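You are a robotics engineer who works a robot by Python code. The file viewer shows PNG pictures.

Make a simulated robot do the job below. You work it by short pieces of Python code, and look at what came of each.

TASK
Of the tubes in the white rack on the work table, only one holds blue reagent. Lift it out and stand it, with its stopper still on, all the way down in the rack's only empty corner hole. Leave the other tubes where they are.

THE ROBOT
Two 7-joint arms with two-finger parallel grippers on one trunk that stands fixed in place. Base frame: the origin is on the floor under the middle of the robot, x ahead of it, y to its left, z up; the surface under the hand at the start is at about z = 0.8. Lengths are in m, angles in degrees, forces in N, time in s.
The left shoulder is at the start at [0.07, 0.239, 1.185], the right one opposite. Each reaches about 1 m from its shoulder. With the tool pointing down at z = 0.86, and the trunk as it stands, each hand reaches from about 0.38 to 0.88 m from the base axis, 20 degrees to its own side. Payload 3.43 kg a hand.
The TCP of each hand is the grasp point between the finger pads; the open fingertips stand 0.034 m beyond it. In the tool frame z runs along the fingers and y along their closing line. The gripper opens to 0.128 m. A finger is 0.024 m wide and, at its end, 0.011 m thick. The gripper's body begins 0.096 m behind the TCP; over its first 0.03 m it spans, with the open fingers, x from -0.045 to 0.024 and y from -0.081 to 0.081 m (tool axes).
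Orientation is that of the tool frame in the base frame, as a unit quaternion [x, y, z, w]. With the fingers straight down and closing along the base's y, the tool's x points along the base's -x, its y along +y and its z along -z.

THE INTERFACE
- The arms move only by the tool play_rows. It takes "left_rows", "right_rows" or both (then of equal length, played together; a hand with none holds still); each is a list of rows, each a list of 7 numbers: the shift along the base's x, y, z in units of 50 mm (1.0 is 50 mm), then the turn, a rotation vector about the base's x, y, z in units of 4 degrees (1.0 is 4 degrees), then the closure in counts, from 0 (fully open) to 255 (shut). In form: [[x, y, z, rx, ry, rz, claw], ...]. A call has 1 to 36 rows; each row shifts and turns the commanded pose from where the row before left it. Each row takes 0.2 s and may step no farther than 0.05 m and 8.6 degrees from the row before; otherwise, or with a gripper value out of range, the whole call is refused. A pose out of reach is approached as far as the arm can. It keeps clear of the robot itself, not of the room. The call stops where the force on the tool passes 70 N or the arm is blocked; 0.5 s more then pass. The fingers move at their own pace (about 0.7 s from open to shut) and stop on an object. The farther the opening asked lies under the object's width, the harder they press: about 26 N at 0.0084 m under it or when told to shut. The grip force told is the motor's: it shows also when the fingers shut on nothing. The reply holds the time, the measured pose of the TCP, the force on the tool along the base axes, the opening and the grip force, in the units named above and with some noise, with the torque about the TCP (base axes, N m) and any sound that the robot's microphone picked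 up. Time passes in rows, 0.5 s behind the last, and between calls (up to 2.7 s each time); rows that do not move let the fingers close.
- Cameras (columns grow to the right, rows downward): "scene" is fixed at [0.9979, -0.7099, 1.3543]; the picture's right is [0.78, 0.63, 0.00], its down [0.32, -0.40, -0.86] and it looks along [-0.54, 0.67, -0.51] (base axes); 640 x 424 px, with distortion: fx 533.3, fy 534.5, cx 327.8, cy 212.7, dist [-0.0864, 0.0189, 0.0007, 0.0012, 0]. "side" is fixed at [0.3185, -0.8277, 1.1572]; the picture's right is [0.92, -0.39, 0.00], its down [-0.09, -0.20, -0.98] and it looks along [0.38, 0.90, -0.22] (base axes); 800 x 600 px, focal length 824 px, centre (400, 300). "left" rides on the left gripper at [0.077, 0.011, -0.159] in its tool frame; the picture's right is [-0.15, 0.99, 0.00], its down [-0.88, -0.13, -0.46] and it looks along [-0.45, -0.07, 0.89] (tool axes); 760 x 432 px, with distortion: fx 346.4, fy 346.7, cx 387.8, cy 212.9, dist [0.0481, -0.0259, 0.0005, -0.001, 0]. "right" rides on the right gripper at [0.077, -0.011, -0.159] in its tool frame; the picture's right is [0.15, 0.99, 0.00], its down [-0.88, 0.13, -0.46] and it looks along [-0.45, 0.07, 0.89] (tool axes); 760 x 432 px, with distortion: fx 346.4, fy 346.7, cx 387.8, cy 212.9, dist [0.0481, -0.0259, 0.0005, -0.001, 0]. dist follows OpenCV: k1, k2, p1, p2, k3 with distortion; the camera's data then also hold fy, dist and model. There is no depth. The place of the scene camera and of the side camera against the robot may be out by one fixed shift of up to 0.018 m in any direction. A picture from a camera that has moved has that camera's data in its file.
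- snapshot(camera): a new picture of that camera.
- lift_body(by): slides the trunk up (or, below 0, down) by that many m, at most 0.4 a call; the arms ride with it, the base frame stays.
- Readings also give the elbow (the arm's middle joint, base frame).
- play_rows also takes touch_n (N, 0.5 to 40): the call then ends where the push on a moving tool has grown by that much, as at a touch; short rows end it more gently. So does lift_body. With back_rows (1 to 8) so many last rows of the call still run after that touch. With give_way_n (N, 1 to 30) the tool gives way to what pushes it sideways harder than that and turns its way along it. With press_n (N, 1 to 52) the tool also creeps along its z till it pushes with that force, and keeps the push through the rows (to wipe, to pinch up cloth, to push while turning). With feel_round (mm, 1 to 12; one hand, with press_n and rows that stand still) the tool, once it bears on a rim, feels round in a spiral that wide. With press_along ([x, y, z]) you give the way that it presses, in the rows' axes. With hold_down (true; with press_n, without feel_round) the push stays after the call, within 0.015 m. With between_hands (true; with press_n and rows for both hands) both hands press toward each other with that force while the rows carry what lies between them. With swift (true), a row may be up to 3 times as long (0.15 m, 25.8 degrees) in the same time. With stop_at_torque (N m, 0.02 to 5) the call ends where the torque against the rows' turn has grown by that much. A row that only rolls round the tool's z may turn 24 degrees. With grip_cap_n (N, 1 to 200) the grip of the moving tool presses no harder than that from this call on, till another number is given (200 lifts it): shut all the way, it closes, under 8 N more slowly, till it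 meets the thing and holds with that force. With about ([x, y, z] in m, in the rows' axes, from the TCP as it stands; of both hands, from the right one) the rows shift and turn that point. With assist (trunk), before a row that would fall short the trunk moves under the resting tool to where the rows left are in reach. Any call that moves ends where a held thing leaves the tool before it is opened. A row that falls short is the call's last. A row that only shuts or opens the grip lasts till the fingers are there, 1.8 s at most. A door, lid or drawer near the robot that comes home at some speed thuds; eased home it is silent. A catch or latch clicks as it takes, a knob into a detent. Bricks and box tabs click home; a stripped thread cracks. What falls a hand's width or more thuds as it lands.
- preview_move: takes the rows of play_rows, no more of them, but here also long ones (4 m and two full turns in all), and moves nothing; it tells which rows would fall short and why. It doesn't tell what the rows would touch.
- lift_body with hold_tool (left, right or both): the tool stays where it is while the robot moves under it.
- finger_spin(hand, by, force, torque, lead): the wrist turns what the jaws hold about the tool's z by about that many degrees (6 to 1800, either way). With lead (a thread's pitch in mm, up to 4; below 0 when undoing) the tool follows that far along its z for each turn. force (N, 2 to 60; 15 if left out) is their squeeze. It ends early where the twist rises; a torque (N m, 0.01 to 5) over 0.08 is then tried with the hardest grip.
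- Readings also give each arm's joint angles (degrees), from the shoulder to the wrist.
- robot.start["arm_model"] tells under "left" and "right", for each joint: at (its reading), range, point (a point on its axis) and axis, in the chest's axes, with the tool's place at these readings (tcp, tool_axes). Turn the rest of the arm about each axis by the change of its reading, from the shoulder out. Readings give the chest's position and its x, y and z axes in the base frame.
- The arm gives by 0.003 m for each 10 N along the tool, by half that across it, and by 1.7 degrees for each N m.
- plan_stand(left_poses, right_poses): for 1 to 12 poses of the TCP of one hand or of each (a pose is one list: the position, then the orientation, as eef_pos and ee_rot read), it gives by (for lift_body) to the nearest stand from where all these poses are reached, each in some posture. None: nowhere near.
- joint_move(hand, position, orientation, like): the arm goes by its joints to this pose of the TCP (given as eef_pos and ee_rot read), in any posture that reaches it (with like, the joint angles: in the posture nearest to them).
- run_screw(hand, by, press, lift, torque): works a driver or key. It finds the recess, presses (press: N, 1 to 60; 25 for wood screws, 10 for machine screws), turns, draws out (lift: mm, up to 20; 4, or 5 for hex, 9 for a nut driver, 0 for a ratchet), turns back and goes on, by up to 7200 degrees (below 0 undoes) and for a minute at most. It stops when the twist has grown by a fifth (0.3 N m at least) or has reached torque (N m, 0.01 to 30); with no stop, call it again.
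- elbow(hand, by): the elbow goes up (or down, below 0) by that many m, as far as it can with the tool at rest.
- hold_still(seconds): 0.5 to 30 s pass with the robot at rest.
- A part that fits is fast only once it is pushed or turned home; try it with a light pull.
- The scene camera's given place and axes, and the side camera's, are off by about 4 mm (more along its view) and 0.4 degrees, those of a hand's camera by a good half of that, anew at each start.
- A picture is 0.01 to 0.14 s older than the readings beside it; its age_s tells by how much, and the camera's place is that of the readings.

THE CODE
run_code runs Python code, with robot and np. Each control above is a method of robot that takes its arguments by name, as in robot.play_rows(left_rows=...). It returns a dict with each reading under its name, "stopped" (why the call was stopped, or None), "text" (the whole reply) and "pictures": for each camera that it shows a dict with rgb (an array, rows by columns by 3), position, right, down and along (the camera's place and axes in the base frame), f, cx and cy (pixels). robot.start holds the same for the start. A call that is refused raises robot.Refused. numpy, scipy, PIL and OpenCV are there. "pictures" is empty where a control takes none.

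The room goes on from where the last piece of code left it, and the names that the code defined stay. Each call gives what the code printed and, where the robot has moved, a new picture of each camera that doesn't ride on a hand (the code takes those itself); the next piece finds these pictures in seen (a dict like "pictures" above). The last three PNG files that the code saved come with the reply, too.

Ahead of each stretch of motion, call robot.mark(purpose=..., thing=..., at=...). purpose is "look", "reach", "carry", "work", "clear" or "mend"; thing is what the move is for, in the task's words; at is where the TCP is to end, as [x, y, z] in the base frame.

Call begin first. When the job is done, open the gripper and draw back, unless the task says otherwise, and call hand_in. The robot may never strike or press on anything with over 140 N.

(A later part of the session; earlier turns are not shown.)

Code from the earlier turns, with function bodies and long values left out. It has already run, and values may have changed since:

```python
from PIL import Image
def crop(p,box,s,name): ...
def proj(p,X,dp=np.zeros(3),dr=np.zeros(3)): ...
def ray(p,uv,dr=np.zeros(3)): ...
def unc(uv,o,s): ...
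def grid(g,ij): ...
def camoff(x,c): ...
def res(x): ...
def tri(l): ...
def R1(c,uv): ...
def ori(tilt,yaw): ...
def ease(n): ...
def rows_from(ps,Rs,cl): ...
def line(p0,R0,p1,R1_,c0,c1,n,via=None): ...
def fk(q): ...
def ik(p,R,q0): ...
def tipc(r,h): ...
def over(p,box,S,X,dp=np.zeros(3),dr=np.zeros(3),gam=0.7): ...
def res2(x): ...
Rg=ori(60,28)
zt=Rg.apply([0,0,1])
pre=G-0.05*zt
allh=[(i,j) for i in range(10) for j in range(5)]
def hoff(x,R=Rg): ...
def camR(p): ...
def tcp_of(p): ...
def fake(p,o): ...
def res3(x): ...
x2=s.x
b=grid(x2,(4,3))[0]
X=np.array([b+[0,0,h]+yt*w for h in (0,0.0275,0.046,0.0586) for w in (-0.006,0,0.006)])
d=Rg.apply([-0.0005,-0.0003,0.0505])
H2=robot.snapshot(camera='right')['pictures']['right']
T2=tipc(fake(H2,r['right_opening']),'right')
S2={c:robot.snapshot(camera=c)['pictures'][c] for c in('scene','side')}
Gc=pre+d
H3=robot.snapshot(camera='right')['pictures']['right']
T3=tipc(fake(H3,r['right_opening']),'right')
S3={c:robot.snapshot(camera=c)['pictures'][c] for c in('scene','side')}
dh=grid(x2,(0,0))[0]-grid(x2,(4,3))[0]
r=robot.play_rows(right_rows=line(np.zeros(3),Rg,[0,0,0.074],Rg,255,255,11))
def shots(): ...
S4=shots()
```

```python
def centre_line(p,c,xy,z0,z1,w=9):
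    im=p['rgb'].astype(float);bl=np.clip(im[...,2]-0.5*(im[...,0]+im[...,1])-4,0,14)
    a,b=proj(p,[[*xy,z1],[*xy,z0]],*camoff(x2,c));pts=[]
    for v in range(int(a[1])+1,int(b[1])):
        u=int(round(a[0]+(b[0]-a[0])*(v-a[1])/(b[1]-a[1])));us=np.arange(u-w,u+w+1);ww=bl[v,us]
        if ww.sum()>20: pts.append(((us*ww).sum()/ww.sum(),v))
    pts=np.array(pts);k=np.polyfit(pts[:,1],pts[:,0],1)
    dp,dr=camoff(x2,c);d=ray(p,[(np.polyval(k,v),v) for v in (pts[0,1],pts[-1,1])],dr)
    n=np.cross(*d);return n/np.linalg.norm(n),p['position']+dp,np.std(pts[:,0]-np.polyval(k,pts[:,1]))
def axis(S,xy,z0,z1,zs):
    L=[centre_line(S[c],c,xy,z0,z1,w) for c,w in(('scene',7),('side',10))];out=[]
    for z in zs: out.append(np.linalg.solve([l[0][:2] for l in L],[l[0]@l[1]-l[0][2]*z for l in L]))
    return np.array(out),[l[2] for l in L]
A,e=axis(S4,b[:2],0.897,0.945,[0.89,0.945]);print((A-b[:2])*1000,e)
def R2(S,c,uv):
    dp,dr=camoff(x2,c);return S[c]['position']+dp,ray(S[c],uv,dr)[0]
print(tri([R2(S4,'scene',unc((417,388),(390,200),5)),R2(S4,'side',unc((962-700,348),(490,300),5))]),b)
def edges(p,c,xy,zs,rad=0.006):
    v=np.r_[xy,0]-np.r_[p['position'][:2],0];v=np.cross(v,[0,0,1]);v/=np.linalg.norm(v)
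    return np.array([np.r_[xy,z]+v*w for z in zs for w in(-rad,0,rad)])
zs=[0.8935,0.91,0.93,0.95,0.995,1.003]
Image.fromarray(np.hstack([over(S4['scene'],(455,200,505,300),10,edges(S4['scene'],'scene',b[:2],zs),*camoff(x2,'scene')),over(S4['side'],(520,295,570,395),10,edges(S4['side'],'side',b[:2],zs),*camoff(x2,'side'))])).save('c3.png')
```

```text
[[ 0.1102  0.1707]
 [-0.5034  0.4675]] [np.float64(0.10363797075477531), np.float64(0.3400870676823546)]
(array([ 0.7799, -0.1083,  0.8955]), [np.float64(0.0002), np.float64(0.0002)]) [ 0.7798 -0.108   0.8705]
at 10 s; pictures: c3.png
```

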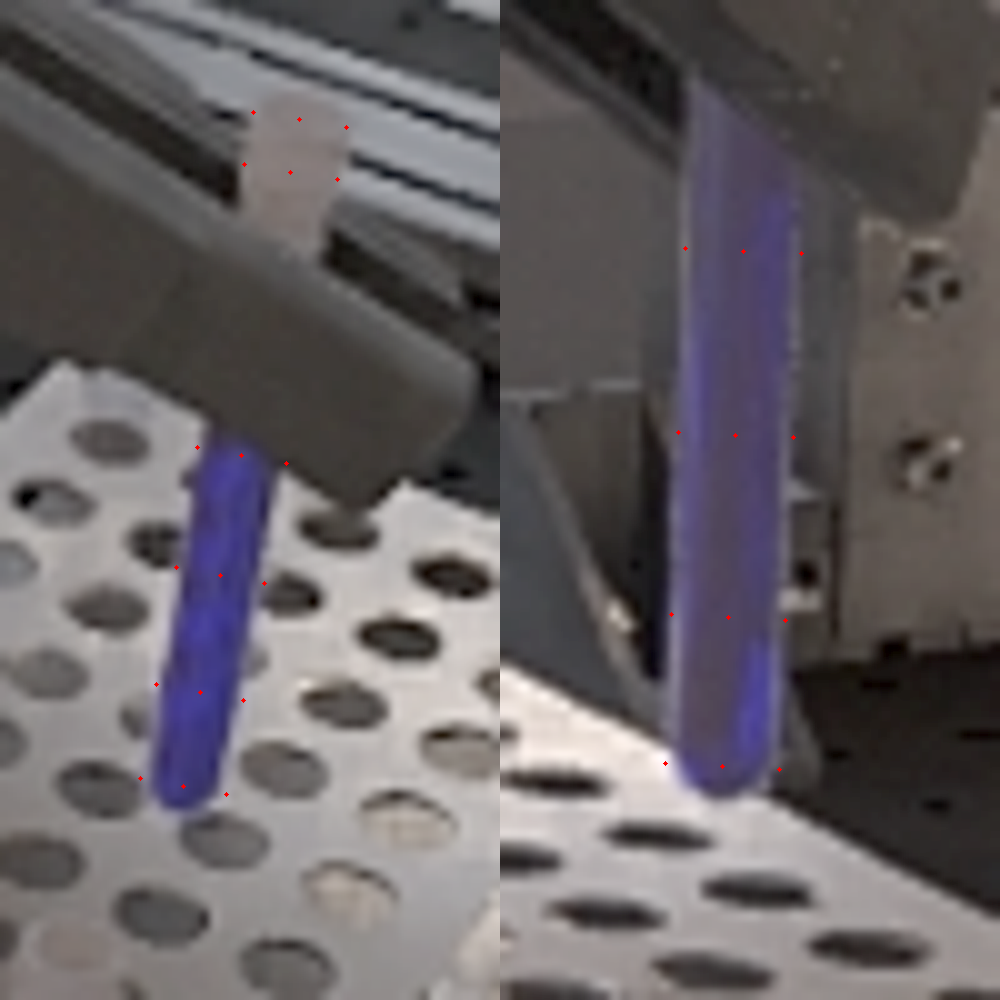

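```python
end=dh+[0,0,-0.012]
r=robot.play_rows(right_rows=line(np.zeros(3),Rg,end,Rg,255,255,10,via=dh*0.85+[0,0,0.003]));print(r['text'])
S5=shots();print(tcp_of(S5['right'])[0])
h=grid(x2,(0,0))[0]
zs=[0.8705,0.883,0.90,0.92,0.938,0.991]
Image.fromarray(np.hstack([over(S5['scene'],(380,215,435,315),10,edges(S5['scene'],'scene',h[:2],zs),*camoff(x2,'scene')),over(S5['side'],(512,340,567,440),10,edges(S5['side'],'side',h[:2],zs),*camoff(x2,'side'))])).save('c3.png')
Image.fromarray(over(S5['right'],(250,0,550,270),4,grid(x2,allh),*hoff(x2),gam=0.8)).save('c1.png')
A,e=axis(S5,h[:2],0.885,0.933,[0.88,0.933]);print((A-h[:2])*1000,e)
```

```text
time: 12.5
left_eef_pos: [0.6142, 0.1443, 1.0539]
left_ee_rot: [0.0, 1.0, 0.0, 0.0]
left_force: [0.0, 0.4, -0.1]
left_moment: [-0.01, -0.02, 0.02]
left_opening: 0.1282
left_gripper_force: 0.0
left_joint angles: [83.7, 28.3, -63.5, 97.4, 87.0, -114.0, 67.1]
left_elbow: [0.4577, 0.4162, 1.1549]
right_eef_pos: [0.7114, -0.1964, 0.9666]
right_ee_rot: [-0.211, 0.84, 0.121, 0.485]
right_force: [0.0, 0.8, -0.1]
right_moment: [0.0, 0.03, 0.0]
right_opening: 0.0115
right_gripper_force: 13.6
right_joint angles: [71.0, 54.4, -80.8, 115.7, -146.5, 42.2, -127.2]
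right_elbow: [0.3312, -0.5689, 1.0999]
right joints allow a turn about the tool's z of: [350.0, -70.0]
trunk travel left (down, up): [-0.665, 0.275]
chest position: [0.0054, -0.0013, 1.1852]
chest axes: [[1.0, 0.0, -0.0043], [0.0, 1.0, 0.0007], [0.0043, -0.0007, 1.0]]
[ 0.7118 -0.1973  0.9655]
[[-1.5413 -1.1768]
 [-2.274  -1.9833]] [np.float64(0.1985653729485942), np.float64(0.10965813627378242)]
at 12 s; pictures: scene, side, c3.png, c1.png
```

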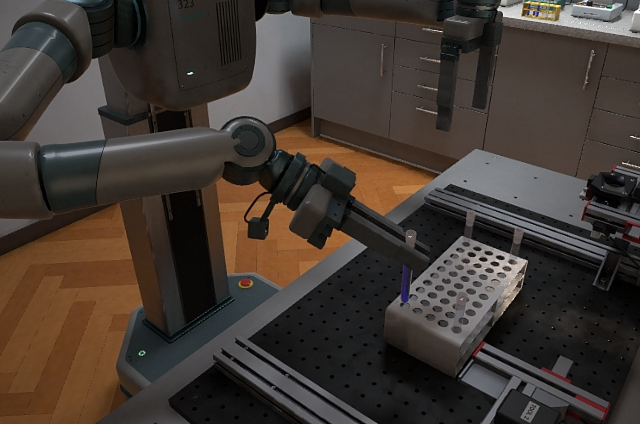

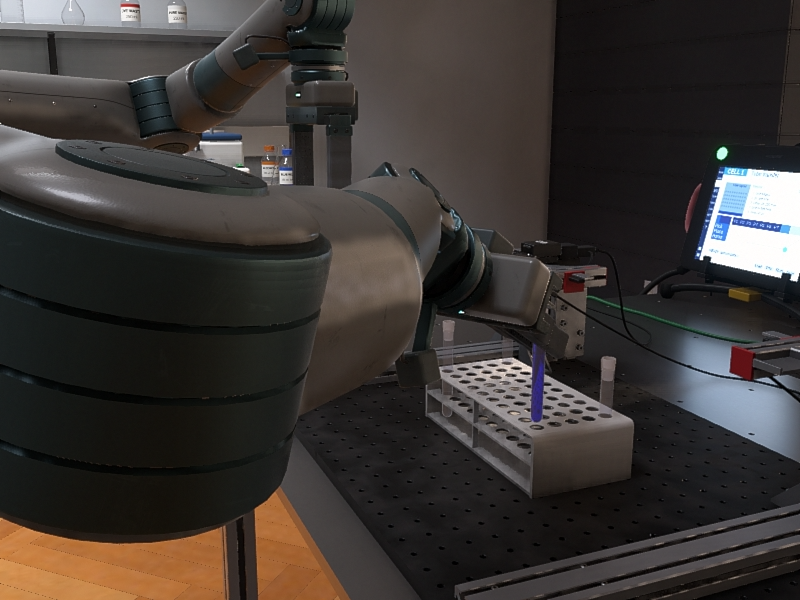

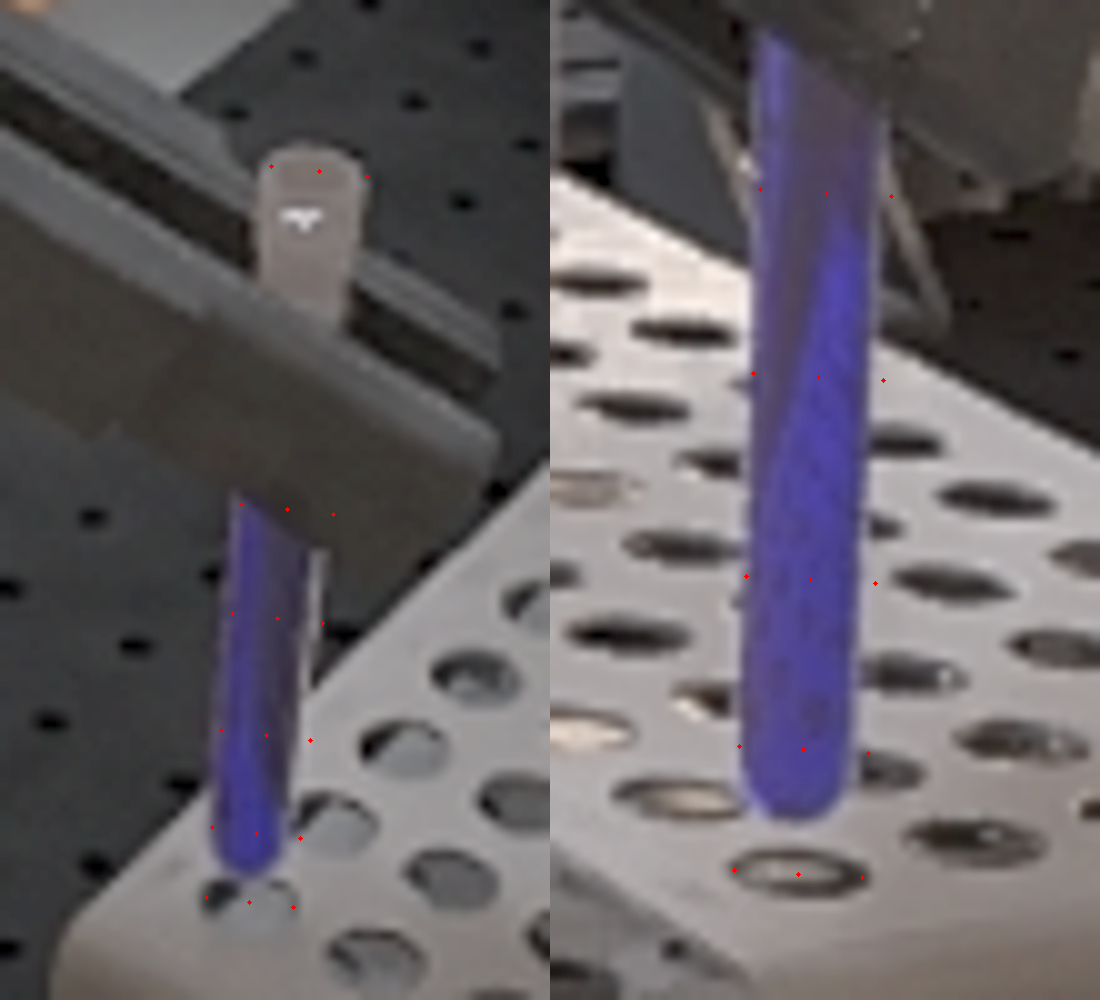

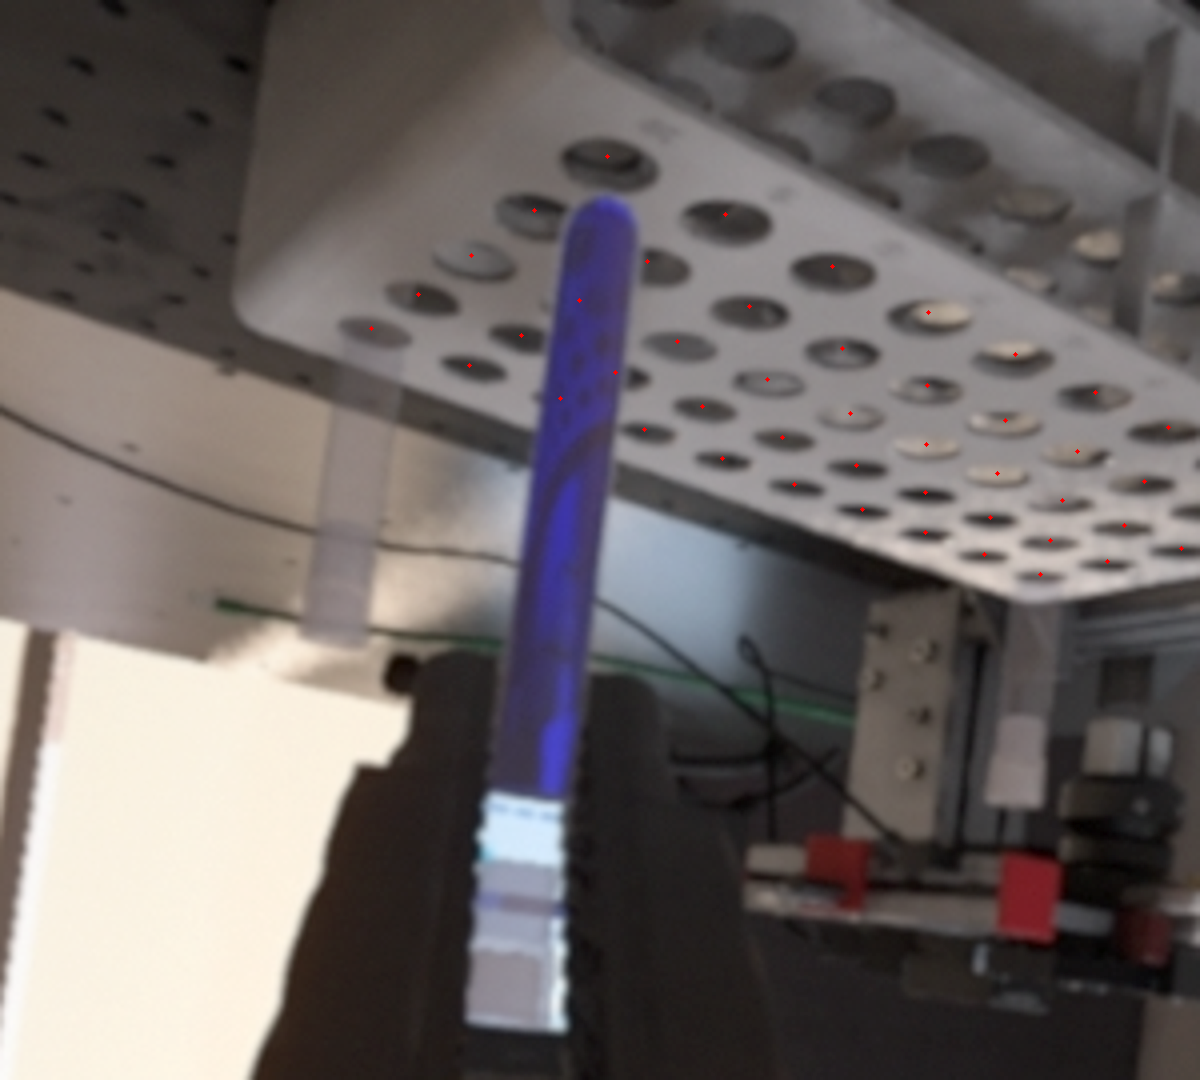

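```python
ps=np.array([[0,0,0],[0.0007,0.0004,-0.0015],[0.0011,0.0006,-0.004],[0.0011,0.0006,-0.007],[0.0011,0.0006,-0.010],[0.0011,0.0006,-0.0135],[0.0011,0.0006,-0.0175],[0.0011,0.0006,-0.0215],[0.0011,0.0006,-0.025]])
r=robot.play_rows(right_rows=rows_from(ps,[Rg]*len(ps),[255]*len(ps)),touch_n=3);print(r['stopped'],r['text'])
S6=shots();print(tcp_of(S6['right'])[0])
zs=[0.8705,0.883,0.90,0.915,0.966]
Image.fromarray(np.hstack([over(S6['scene'],(380,230,435,330),10,edges(S5['scene'],'scene',h[:2],zs),*camoff(x2,'scene')),over(S6['side'],(512,350,567,450),10,edges(S5['side'],'side',h[:2],zs),*camoff(x2,'side'))])).save('c3.png')
Image.fromarray(over(S6['right'],(250,0,550,270),4,grid(x2,allh),*hoff(x2),gam=0.8)).save('c1.png')
```

```text
None time: 14.5
left_eef_pos: [0.6143, 0.1444, 1.0539]
left_ee_rot: [0.0, 1.0, 0.0, 0.0]
left_force: [-0.3, 0.8, 0.1]
left_moment: [0.02, 0.02, -0.04]
left_opening: 0.1282
left_gripper_force: 0.0
left_joint angles: [83.7, 28.3, -63.5, 97.4, 87.0, -114.0, 67.1]
left_elbow: [0.4577, 0.4162, 1.1549]
right_eef_pos: [0.7116, -0.1958, 0.9435]
right_ee_rot: [-0.211, 0.84, 0.121, 0.485]
right_force: [-0.2, 0.4, -0.2]
right_moment: [-0.01, 0.01, 0.0]
right_opening: 0.0115
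right_gripper_force: 13.7
right_joint angles: [68.2, 53.9, -80.6, 114.5, -149.7, 40.8, -126.3]
right_elbow: [0.3325, -0.5683, 1.0883]
right joints allow a turn about the tool's z of: [340.0, -70.0]
trunk travel left (down, up): [-0.665, 0.275]
chest position: [0.0055, -0.0013, 1.1852]
chest axes: [[1.0, 0.0, -0.0044], [0.0, 1.0, 0.0007], [0.0044, -0.0007, 1.0]]
[ 0.7119 -0.1974  0.9424]
at 15 s; pictures: scene, side, c3.png, c1.png
```

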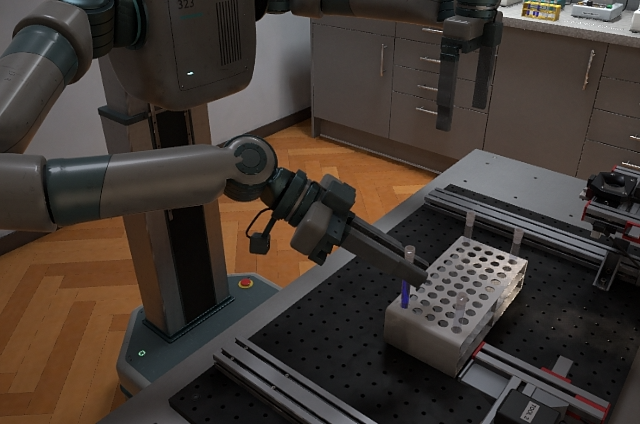

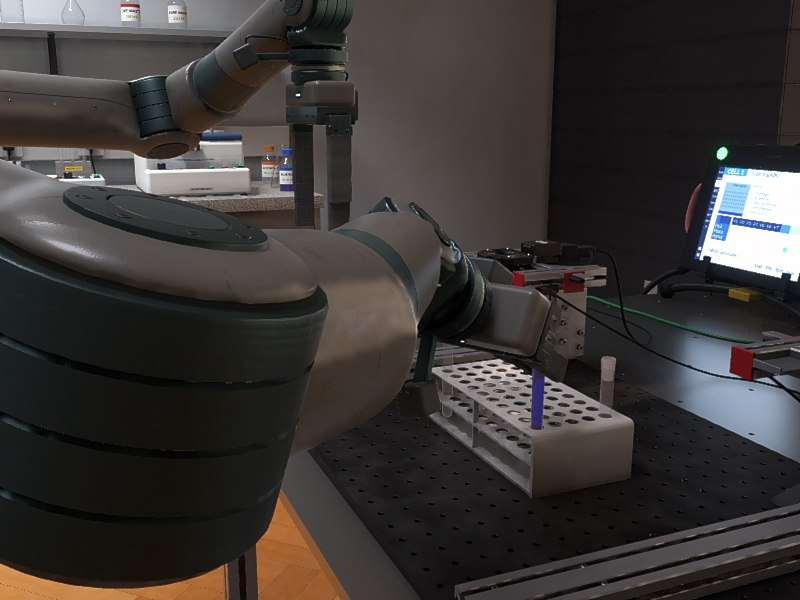

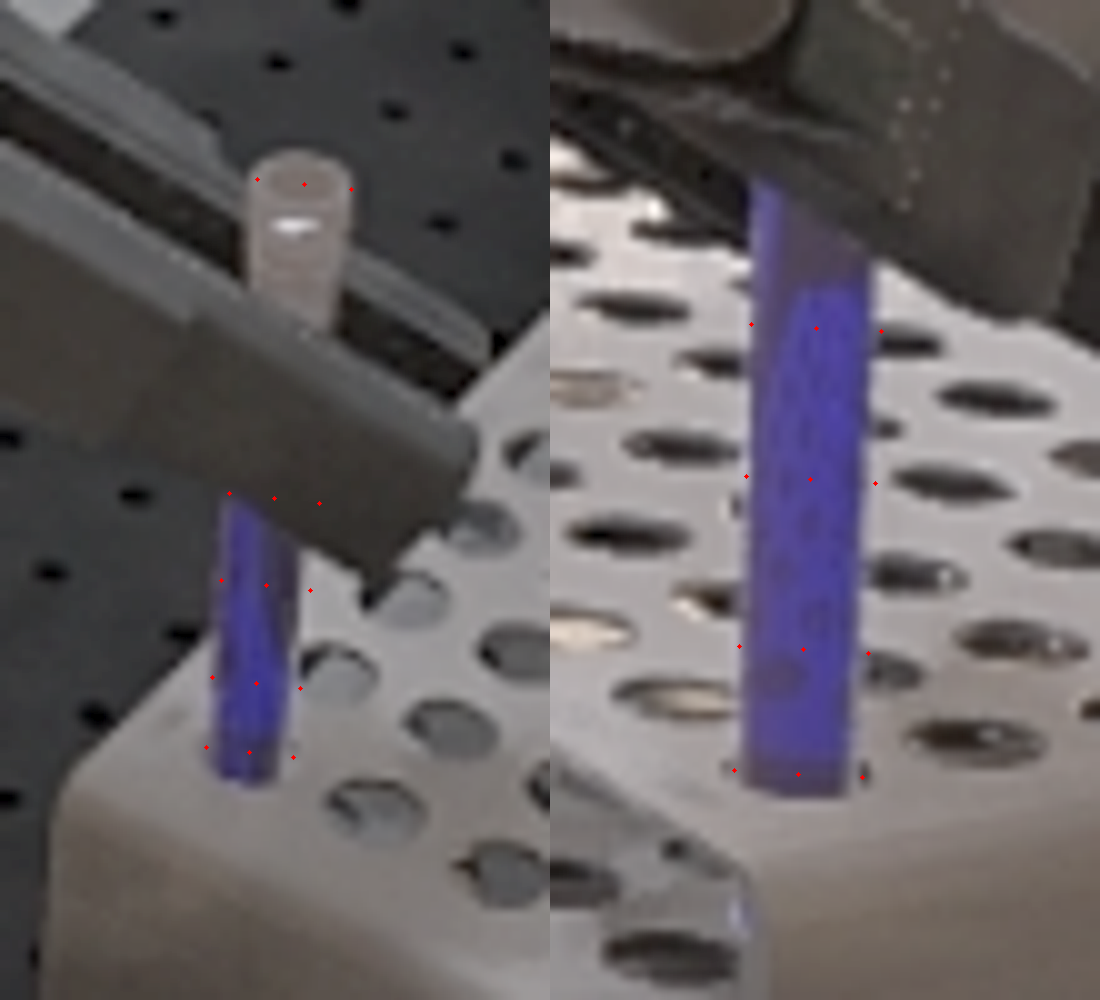

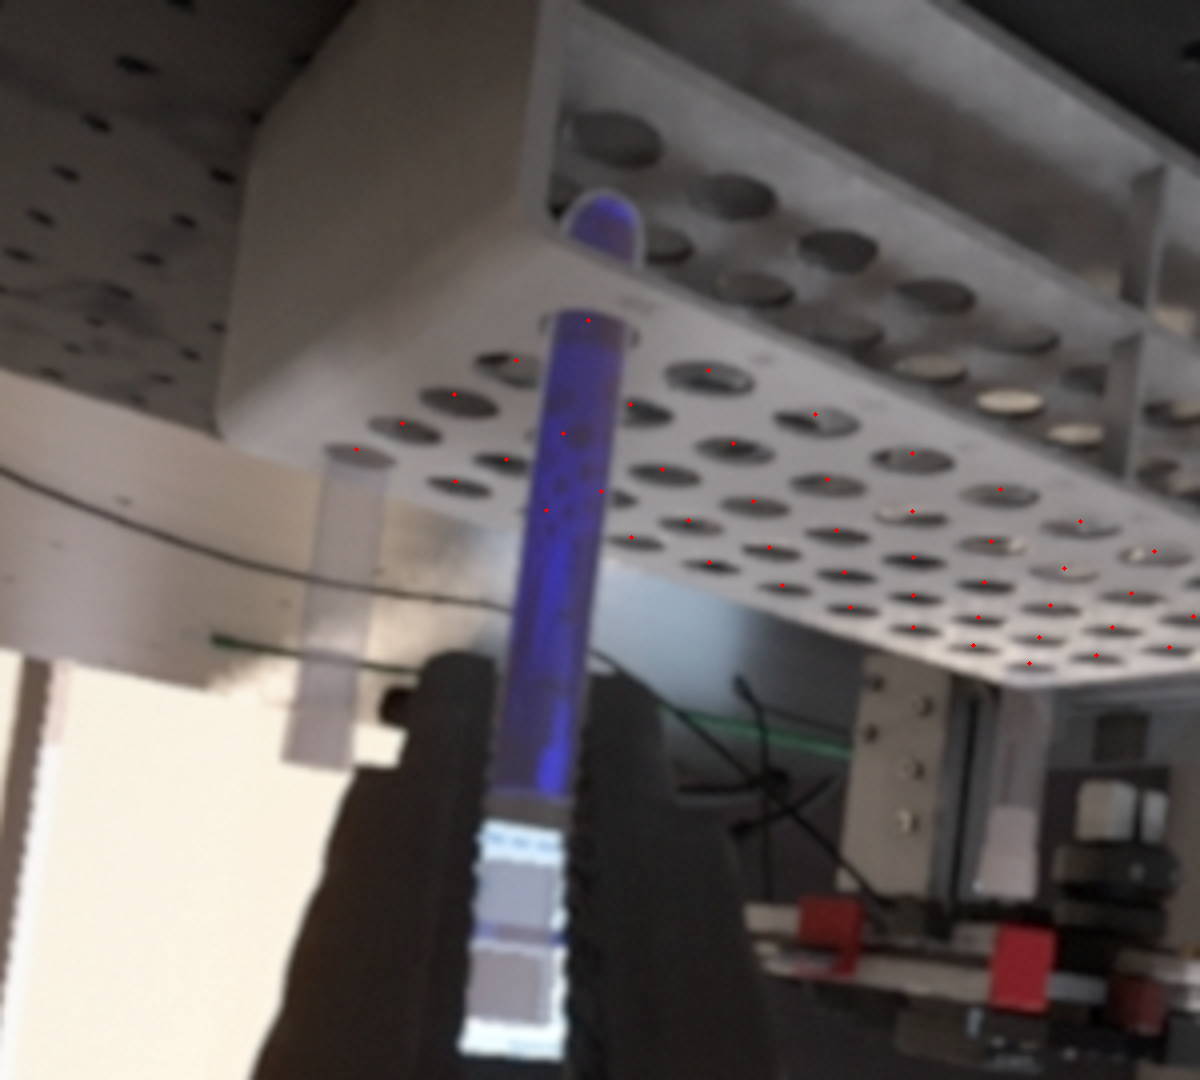

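```python
dz=[0.003,0.004,0.0045,0.0045,0.0045,0.0045,0.004,0.003,0.002,0.0013,0.001,0.001,0.001,0.001,0.001]
rows=[[0,0,-v/0.05,0,0,0,255] for v in dz];rows[0][0]=0.0004/0.05;rows[0][1]=0.0002/0.05
r=robot.play_rows(right_rows=rows,touch_n=2.5);print(sum(dz),r['stopped'],r['text'])
S7=shots();print(tcp_of(S7['right'])[0])
zs=[0.8705,0.9295]
Image.fromarray(np.hstack([over(S7['scene'],(380,240,480,340),7,np.r_[edges(S5['scene'],'scene',h[:2],zs),edges(S5['scene'],'scene',grid(x2,(0,4))[0,:2],zs)],*camoff(x2,'scene')),over(S7['side'],(490,400,570,500),7,edges(S5['side'],'side',h[:2],zs),*camoff(x2,'side'))])).save('c3.png')
Image.fromarray(over(S7['right'],(250,0,550,270),4,grid(x2,allh),*hoff(x2),gam=0.8)).save('c1.png')
```

```text
0.0403 stopped in row 14 (right hand): the force on the tool changed by as much as was asked; the commanded pose now lies on the row's line, as far along as the tool got time: 17.8
left_eef_pos: [0.6142, 0.1444, 1.0538]
left_ee_rot: [0.0, 1.0, 0.0, 0.0]
left_force: [0.2, 0.4, 0.3]
left_moment: [0.02, -0.02, -0.04]
left_opening: 0.1282
left_gripper_force: 0.1
left_joint angles: [83.7, 28.3, -63.5, 97.3, 87.0, -114.0, 67.1]
left_elbow: [0.4577, 0.4162, 1.1549]
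right_eef_pos: [0.7134, -0.1958, 0.9064]
right_ee_rot: [-0.211, 0.84, 0.121, 0.485]
right_force: [-0.4, 0.2, 1.2]
right_moment: [0.0, 0.03, 0.0]
right_opening: 0.0115
right_gripper_force: 13.6
right_joint angles: [63.9, 52.8, -80.3, 112.0, -154.1, 38.4, -125.3]
right_elbow: [0.3261, -0.5592, 1.0635]
right joints allow a turn about the tool's z of: [320.0, -60.0]
trunk travel left (down, up): [-0.666, 0.274]
chest position: [0.0052, -0.0012, 1.1852]
chest axes: [[1.0, 0.0, -0.0042], [0.0, 1.0, 0.0006], [0.0042, -0.0006, 1.0]]
stopped in row 14 (right hand): the force on the tool changed by as much as was asked; the commanded pose now lies on the row's line, as far along as the tool got
[ 0.7124 -0.197   0.9054]
at 18 s; pictures: scene, side, c3.png, c1.png
```

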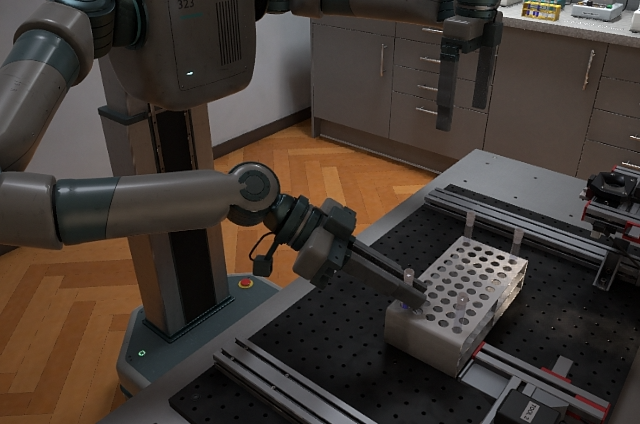

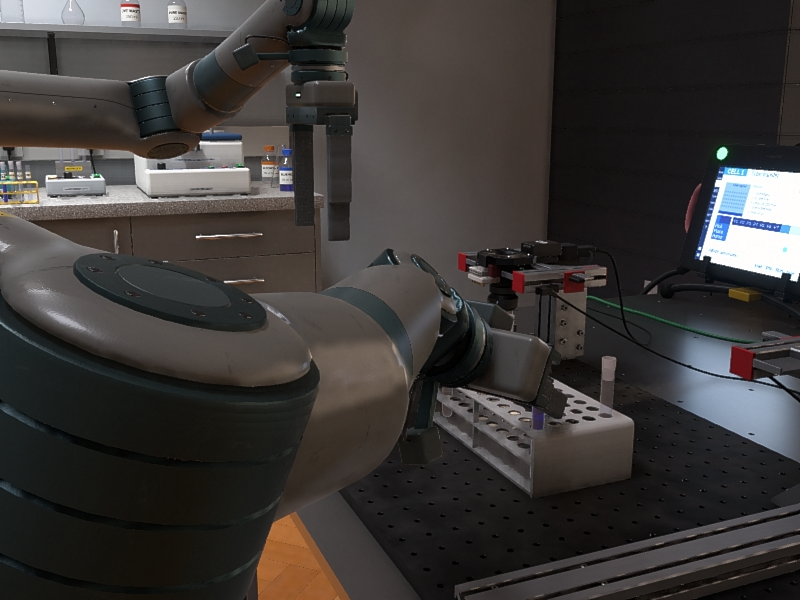

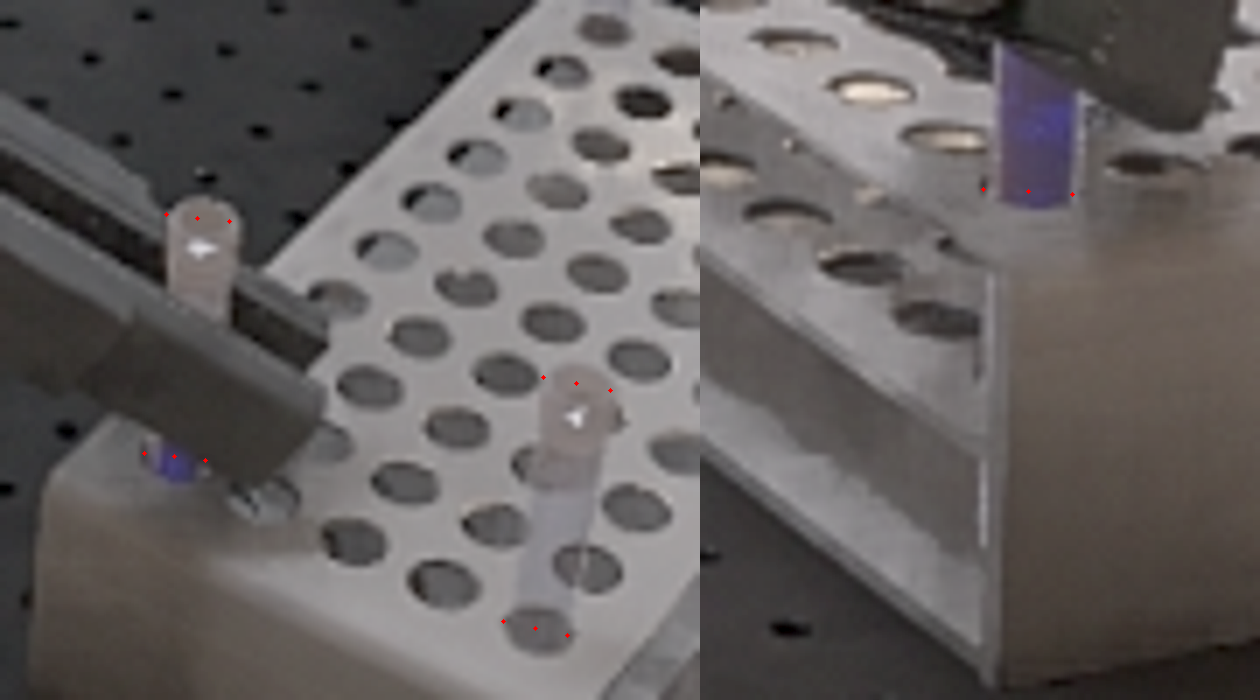

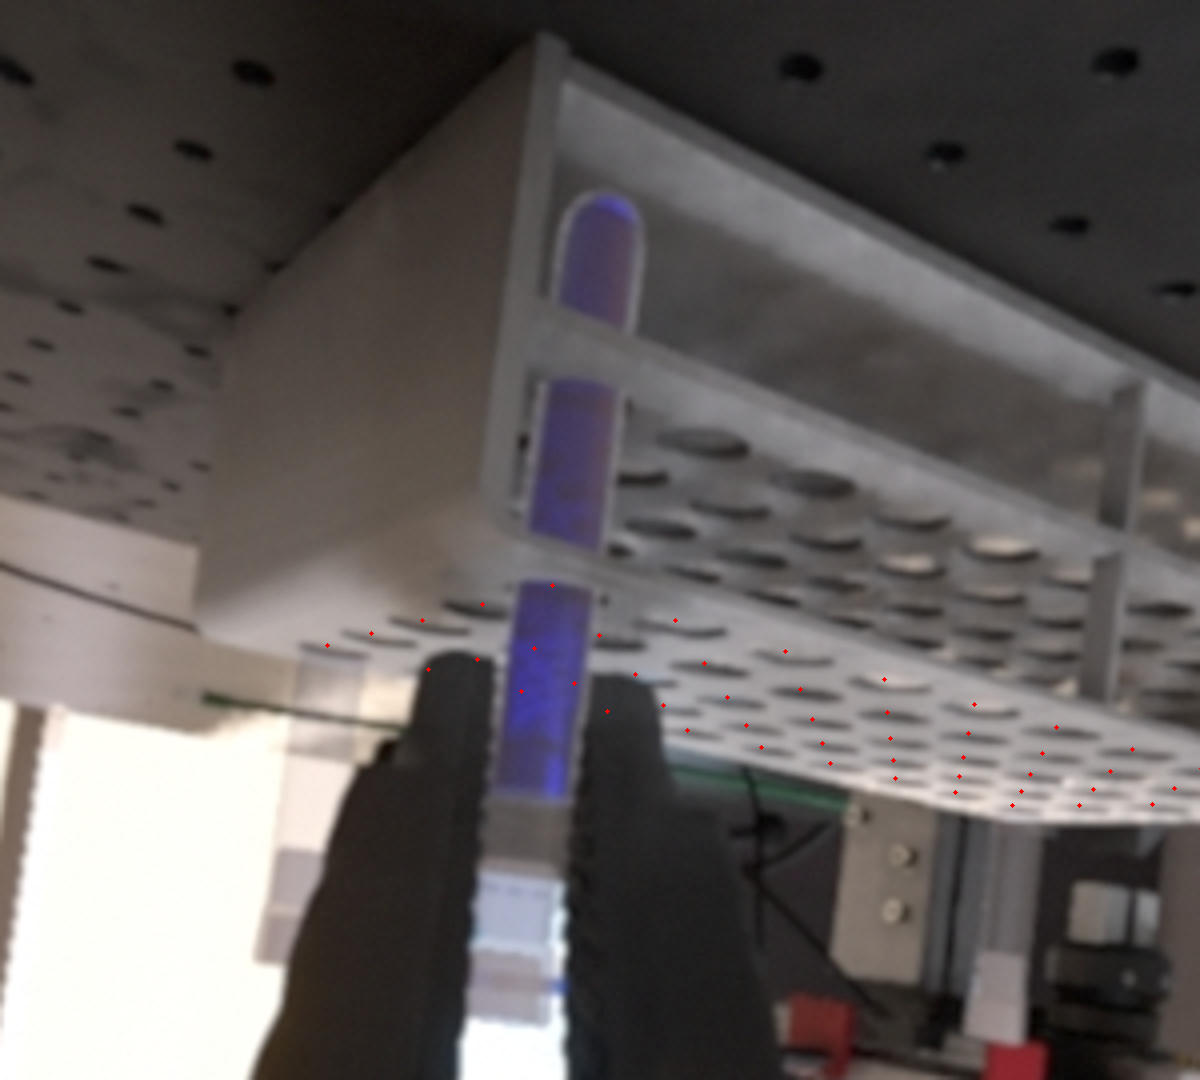

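```python
back=-0.11*zt+[0,0,0.06]
rows=[[0,0,0,0,0,0,170]]+line(np.zeros(3),Rg,back,Rg,170,170,9,via=-0.07*zt)
pv=robot.preview_move(right_rows=rows)['text'];print(pv);assert 'every row' in pv
robot.mark(purpose='clear',thing='tube with blue reagent',at=[float(v) for v in np.array(r['right_eef_pos'])+back])
r=robot.play_rows(right_rows=rows);print(r['stopped'],r['text'])
S8=shots()
cor=grid(x2,[(0,0),(0,4),(9,0),(9,4)]);XX=np.r_[cor,cor+[0,0,0.059]]
Image.fromarray(over(S8['scene'],(370,195,550,385),5,XX,*camoff(x2,'scene'))).save('c1.png')
Image.fromarray(over(S8['side'],(410,300,650,510),5,XX,*camoff(x2,'side'))).save('c2.png')
Image.fromarray(S8['right']['rgb']).save('c3.png')
```

```text
every row is in reach
None time: 20.7
left_eef_pos: [0.6143, 0.1441, 1.0539]
left_ee_rot: [0.0, 1.0, 0.0, 0.0]
left_force: [-0.1, 0.1, -1.2]
left_moment: [0.01, 0.0, 0.03]
left_opening: 0.1282
left_gripper_force: 0.1
left_joint angles: [83.7, 28.3, -63.5, 97.3, 87.0, -114.0, 67.1]
left_elbow: [0.4577, 0.4162, 1.1549]
right_eef_pos: [0.6291, -0.241, 1.02]
right_ee_rot: [-0.211, 0.84, 0.122, 0.485]
right_force: [-0.4, 0.6, 0.5]
right_moment: [-0.01, -0.01, -0.01]
right_opening: 0.0425
right_gripper_force: 0.0
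right_joint angles: [72.7, 66.7, -77.0, 130.5, -140.3, 46.1, -127.9]
right_elbow: [0.262, -0.6195, 1.1344]
right joints allow a turn about the tool's z of: [360.0, -80.0]
trunk travel left (down, up): [-0.666, 0.274]
chest position: [0.005, -0.0015, 1.1852]
chest axes: [[1.0, 0.0, -0.004], [0.0, 1.0, 0.0008], [0.004, -0.0008, 1.0]]
at 21 s; pictures: scene, side, c1.png, c2.png, c3.png
```

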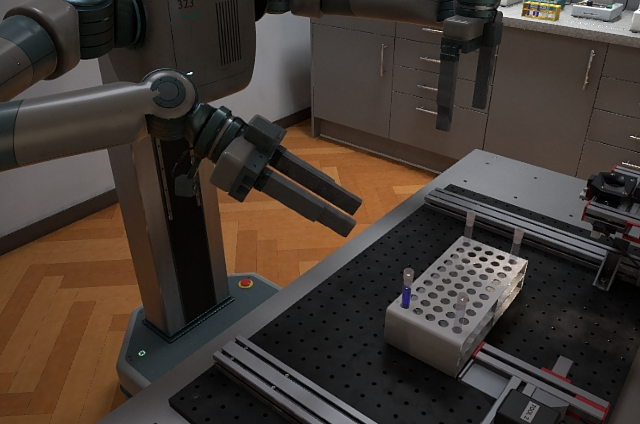

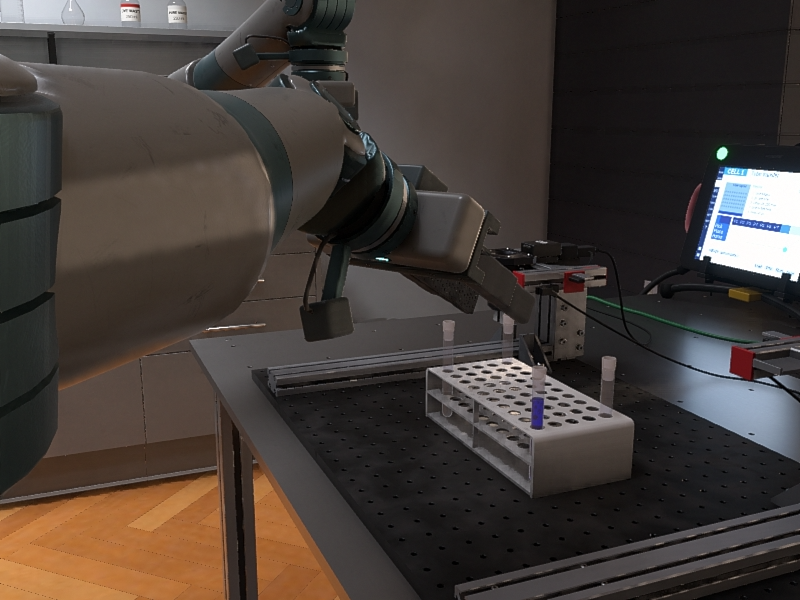

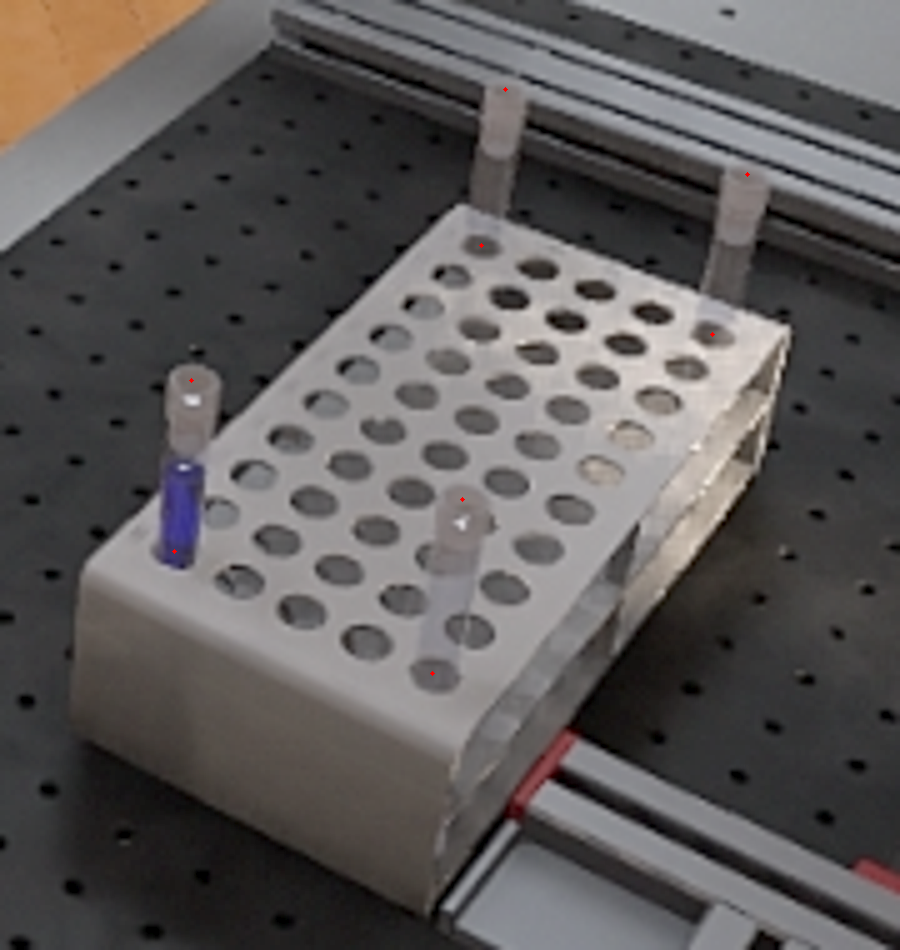

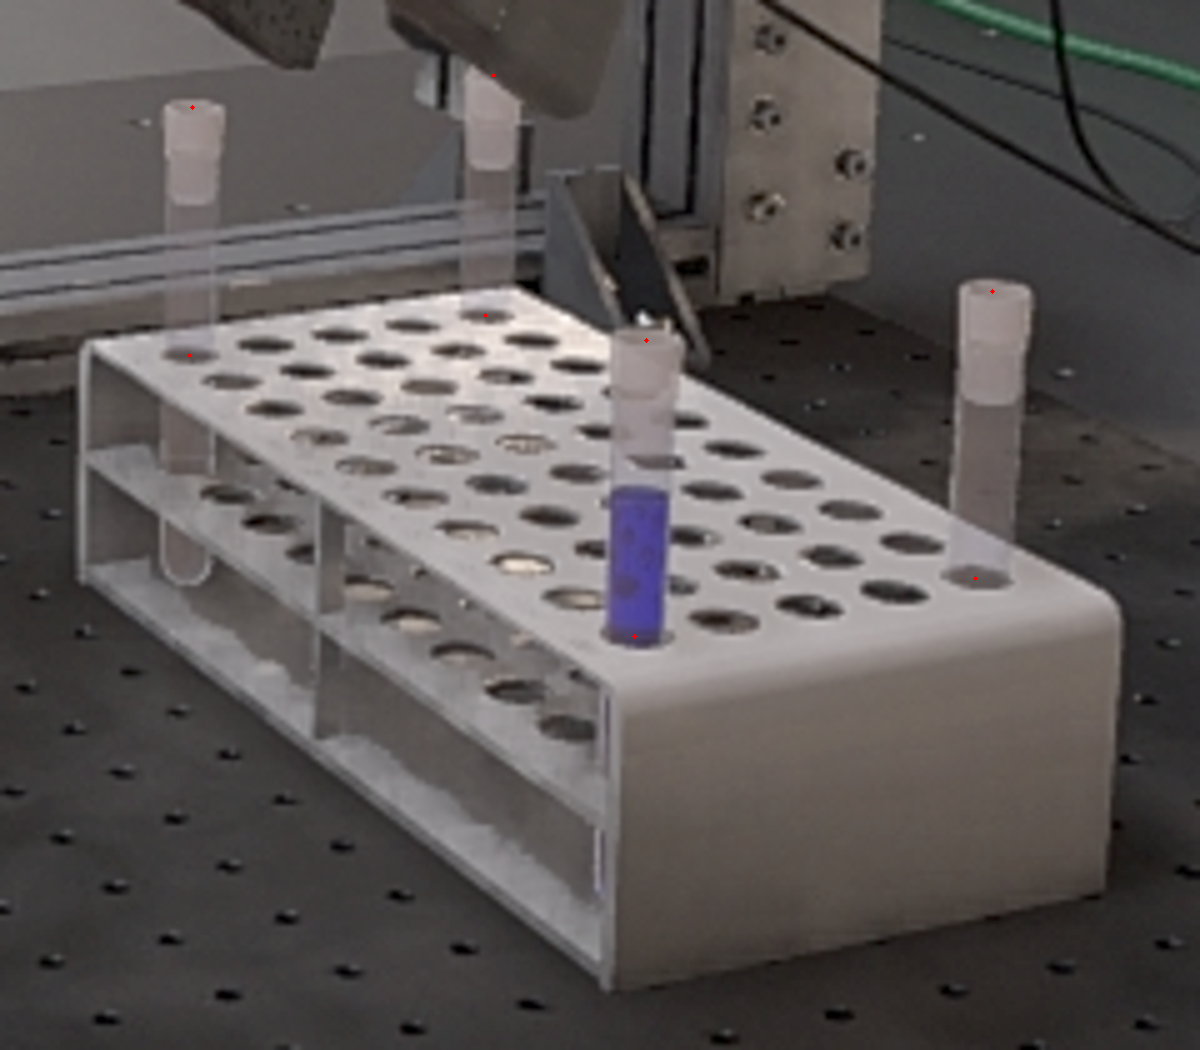

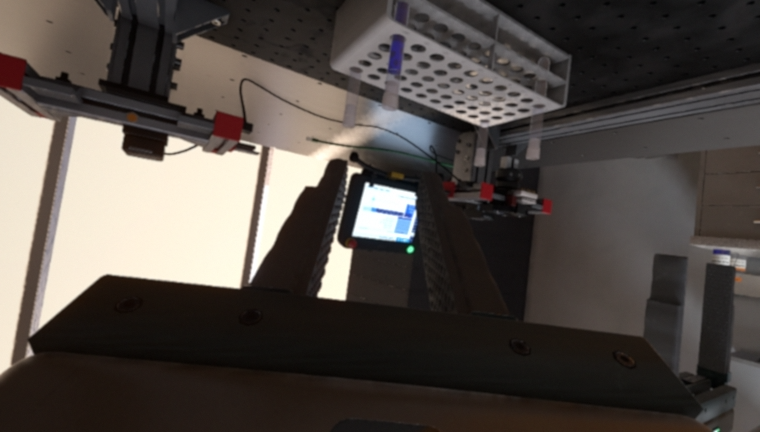

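Request:
hand_in()

```text
Handed in.
```

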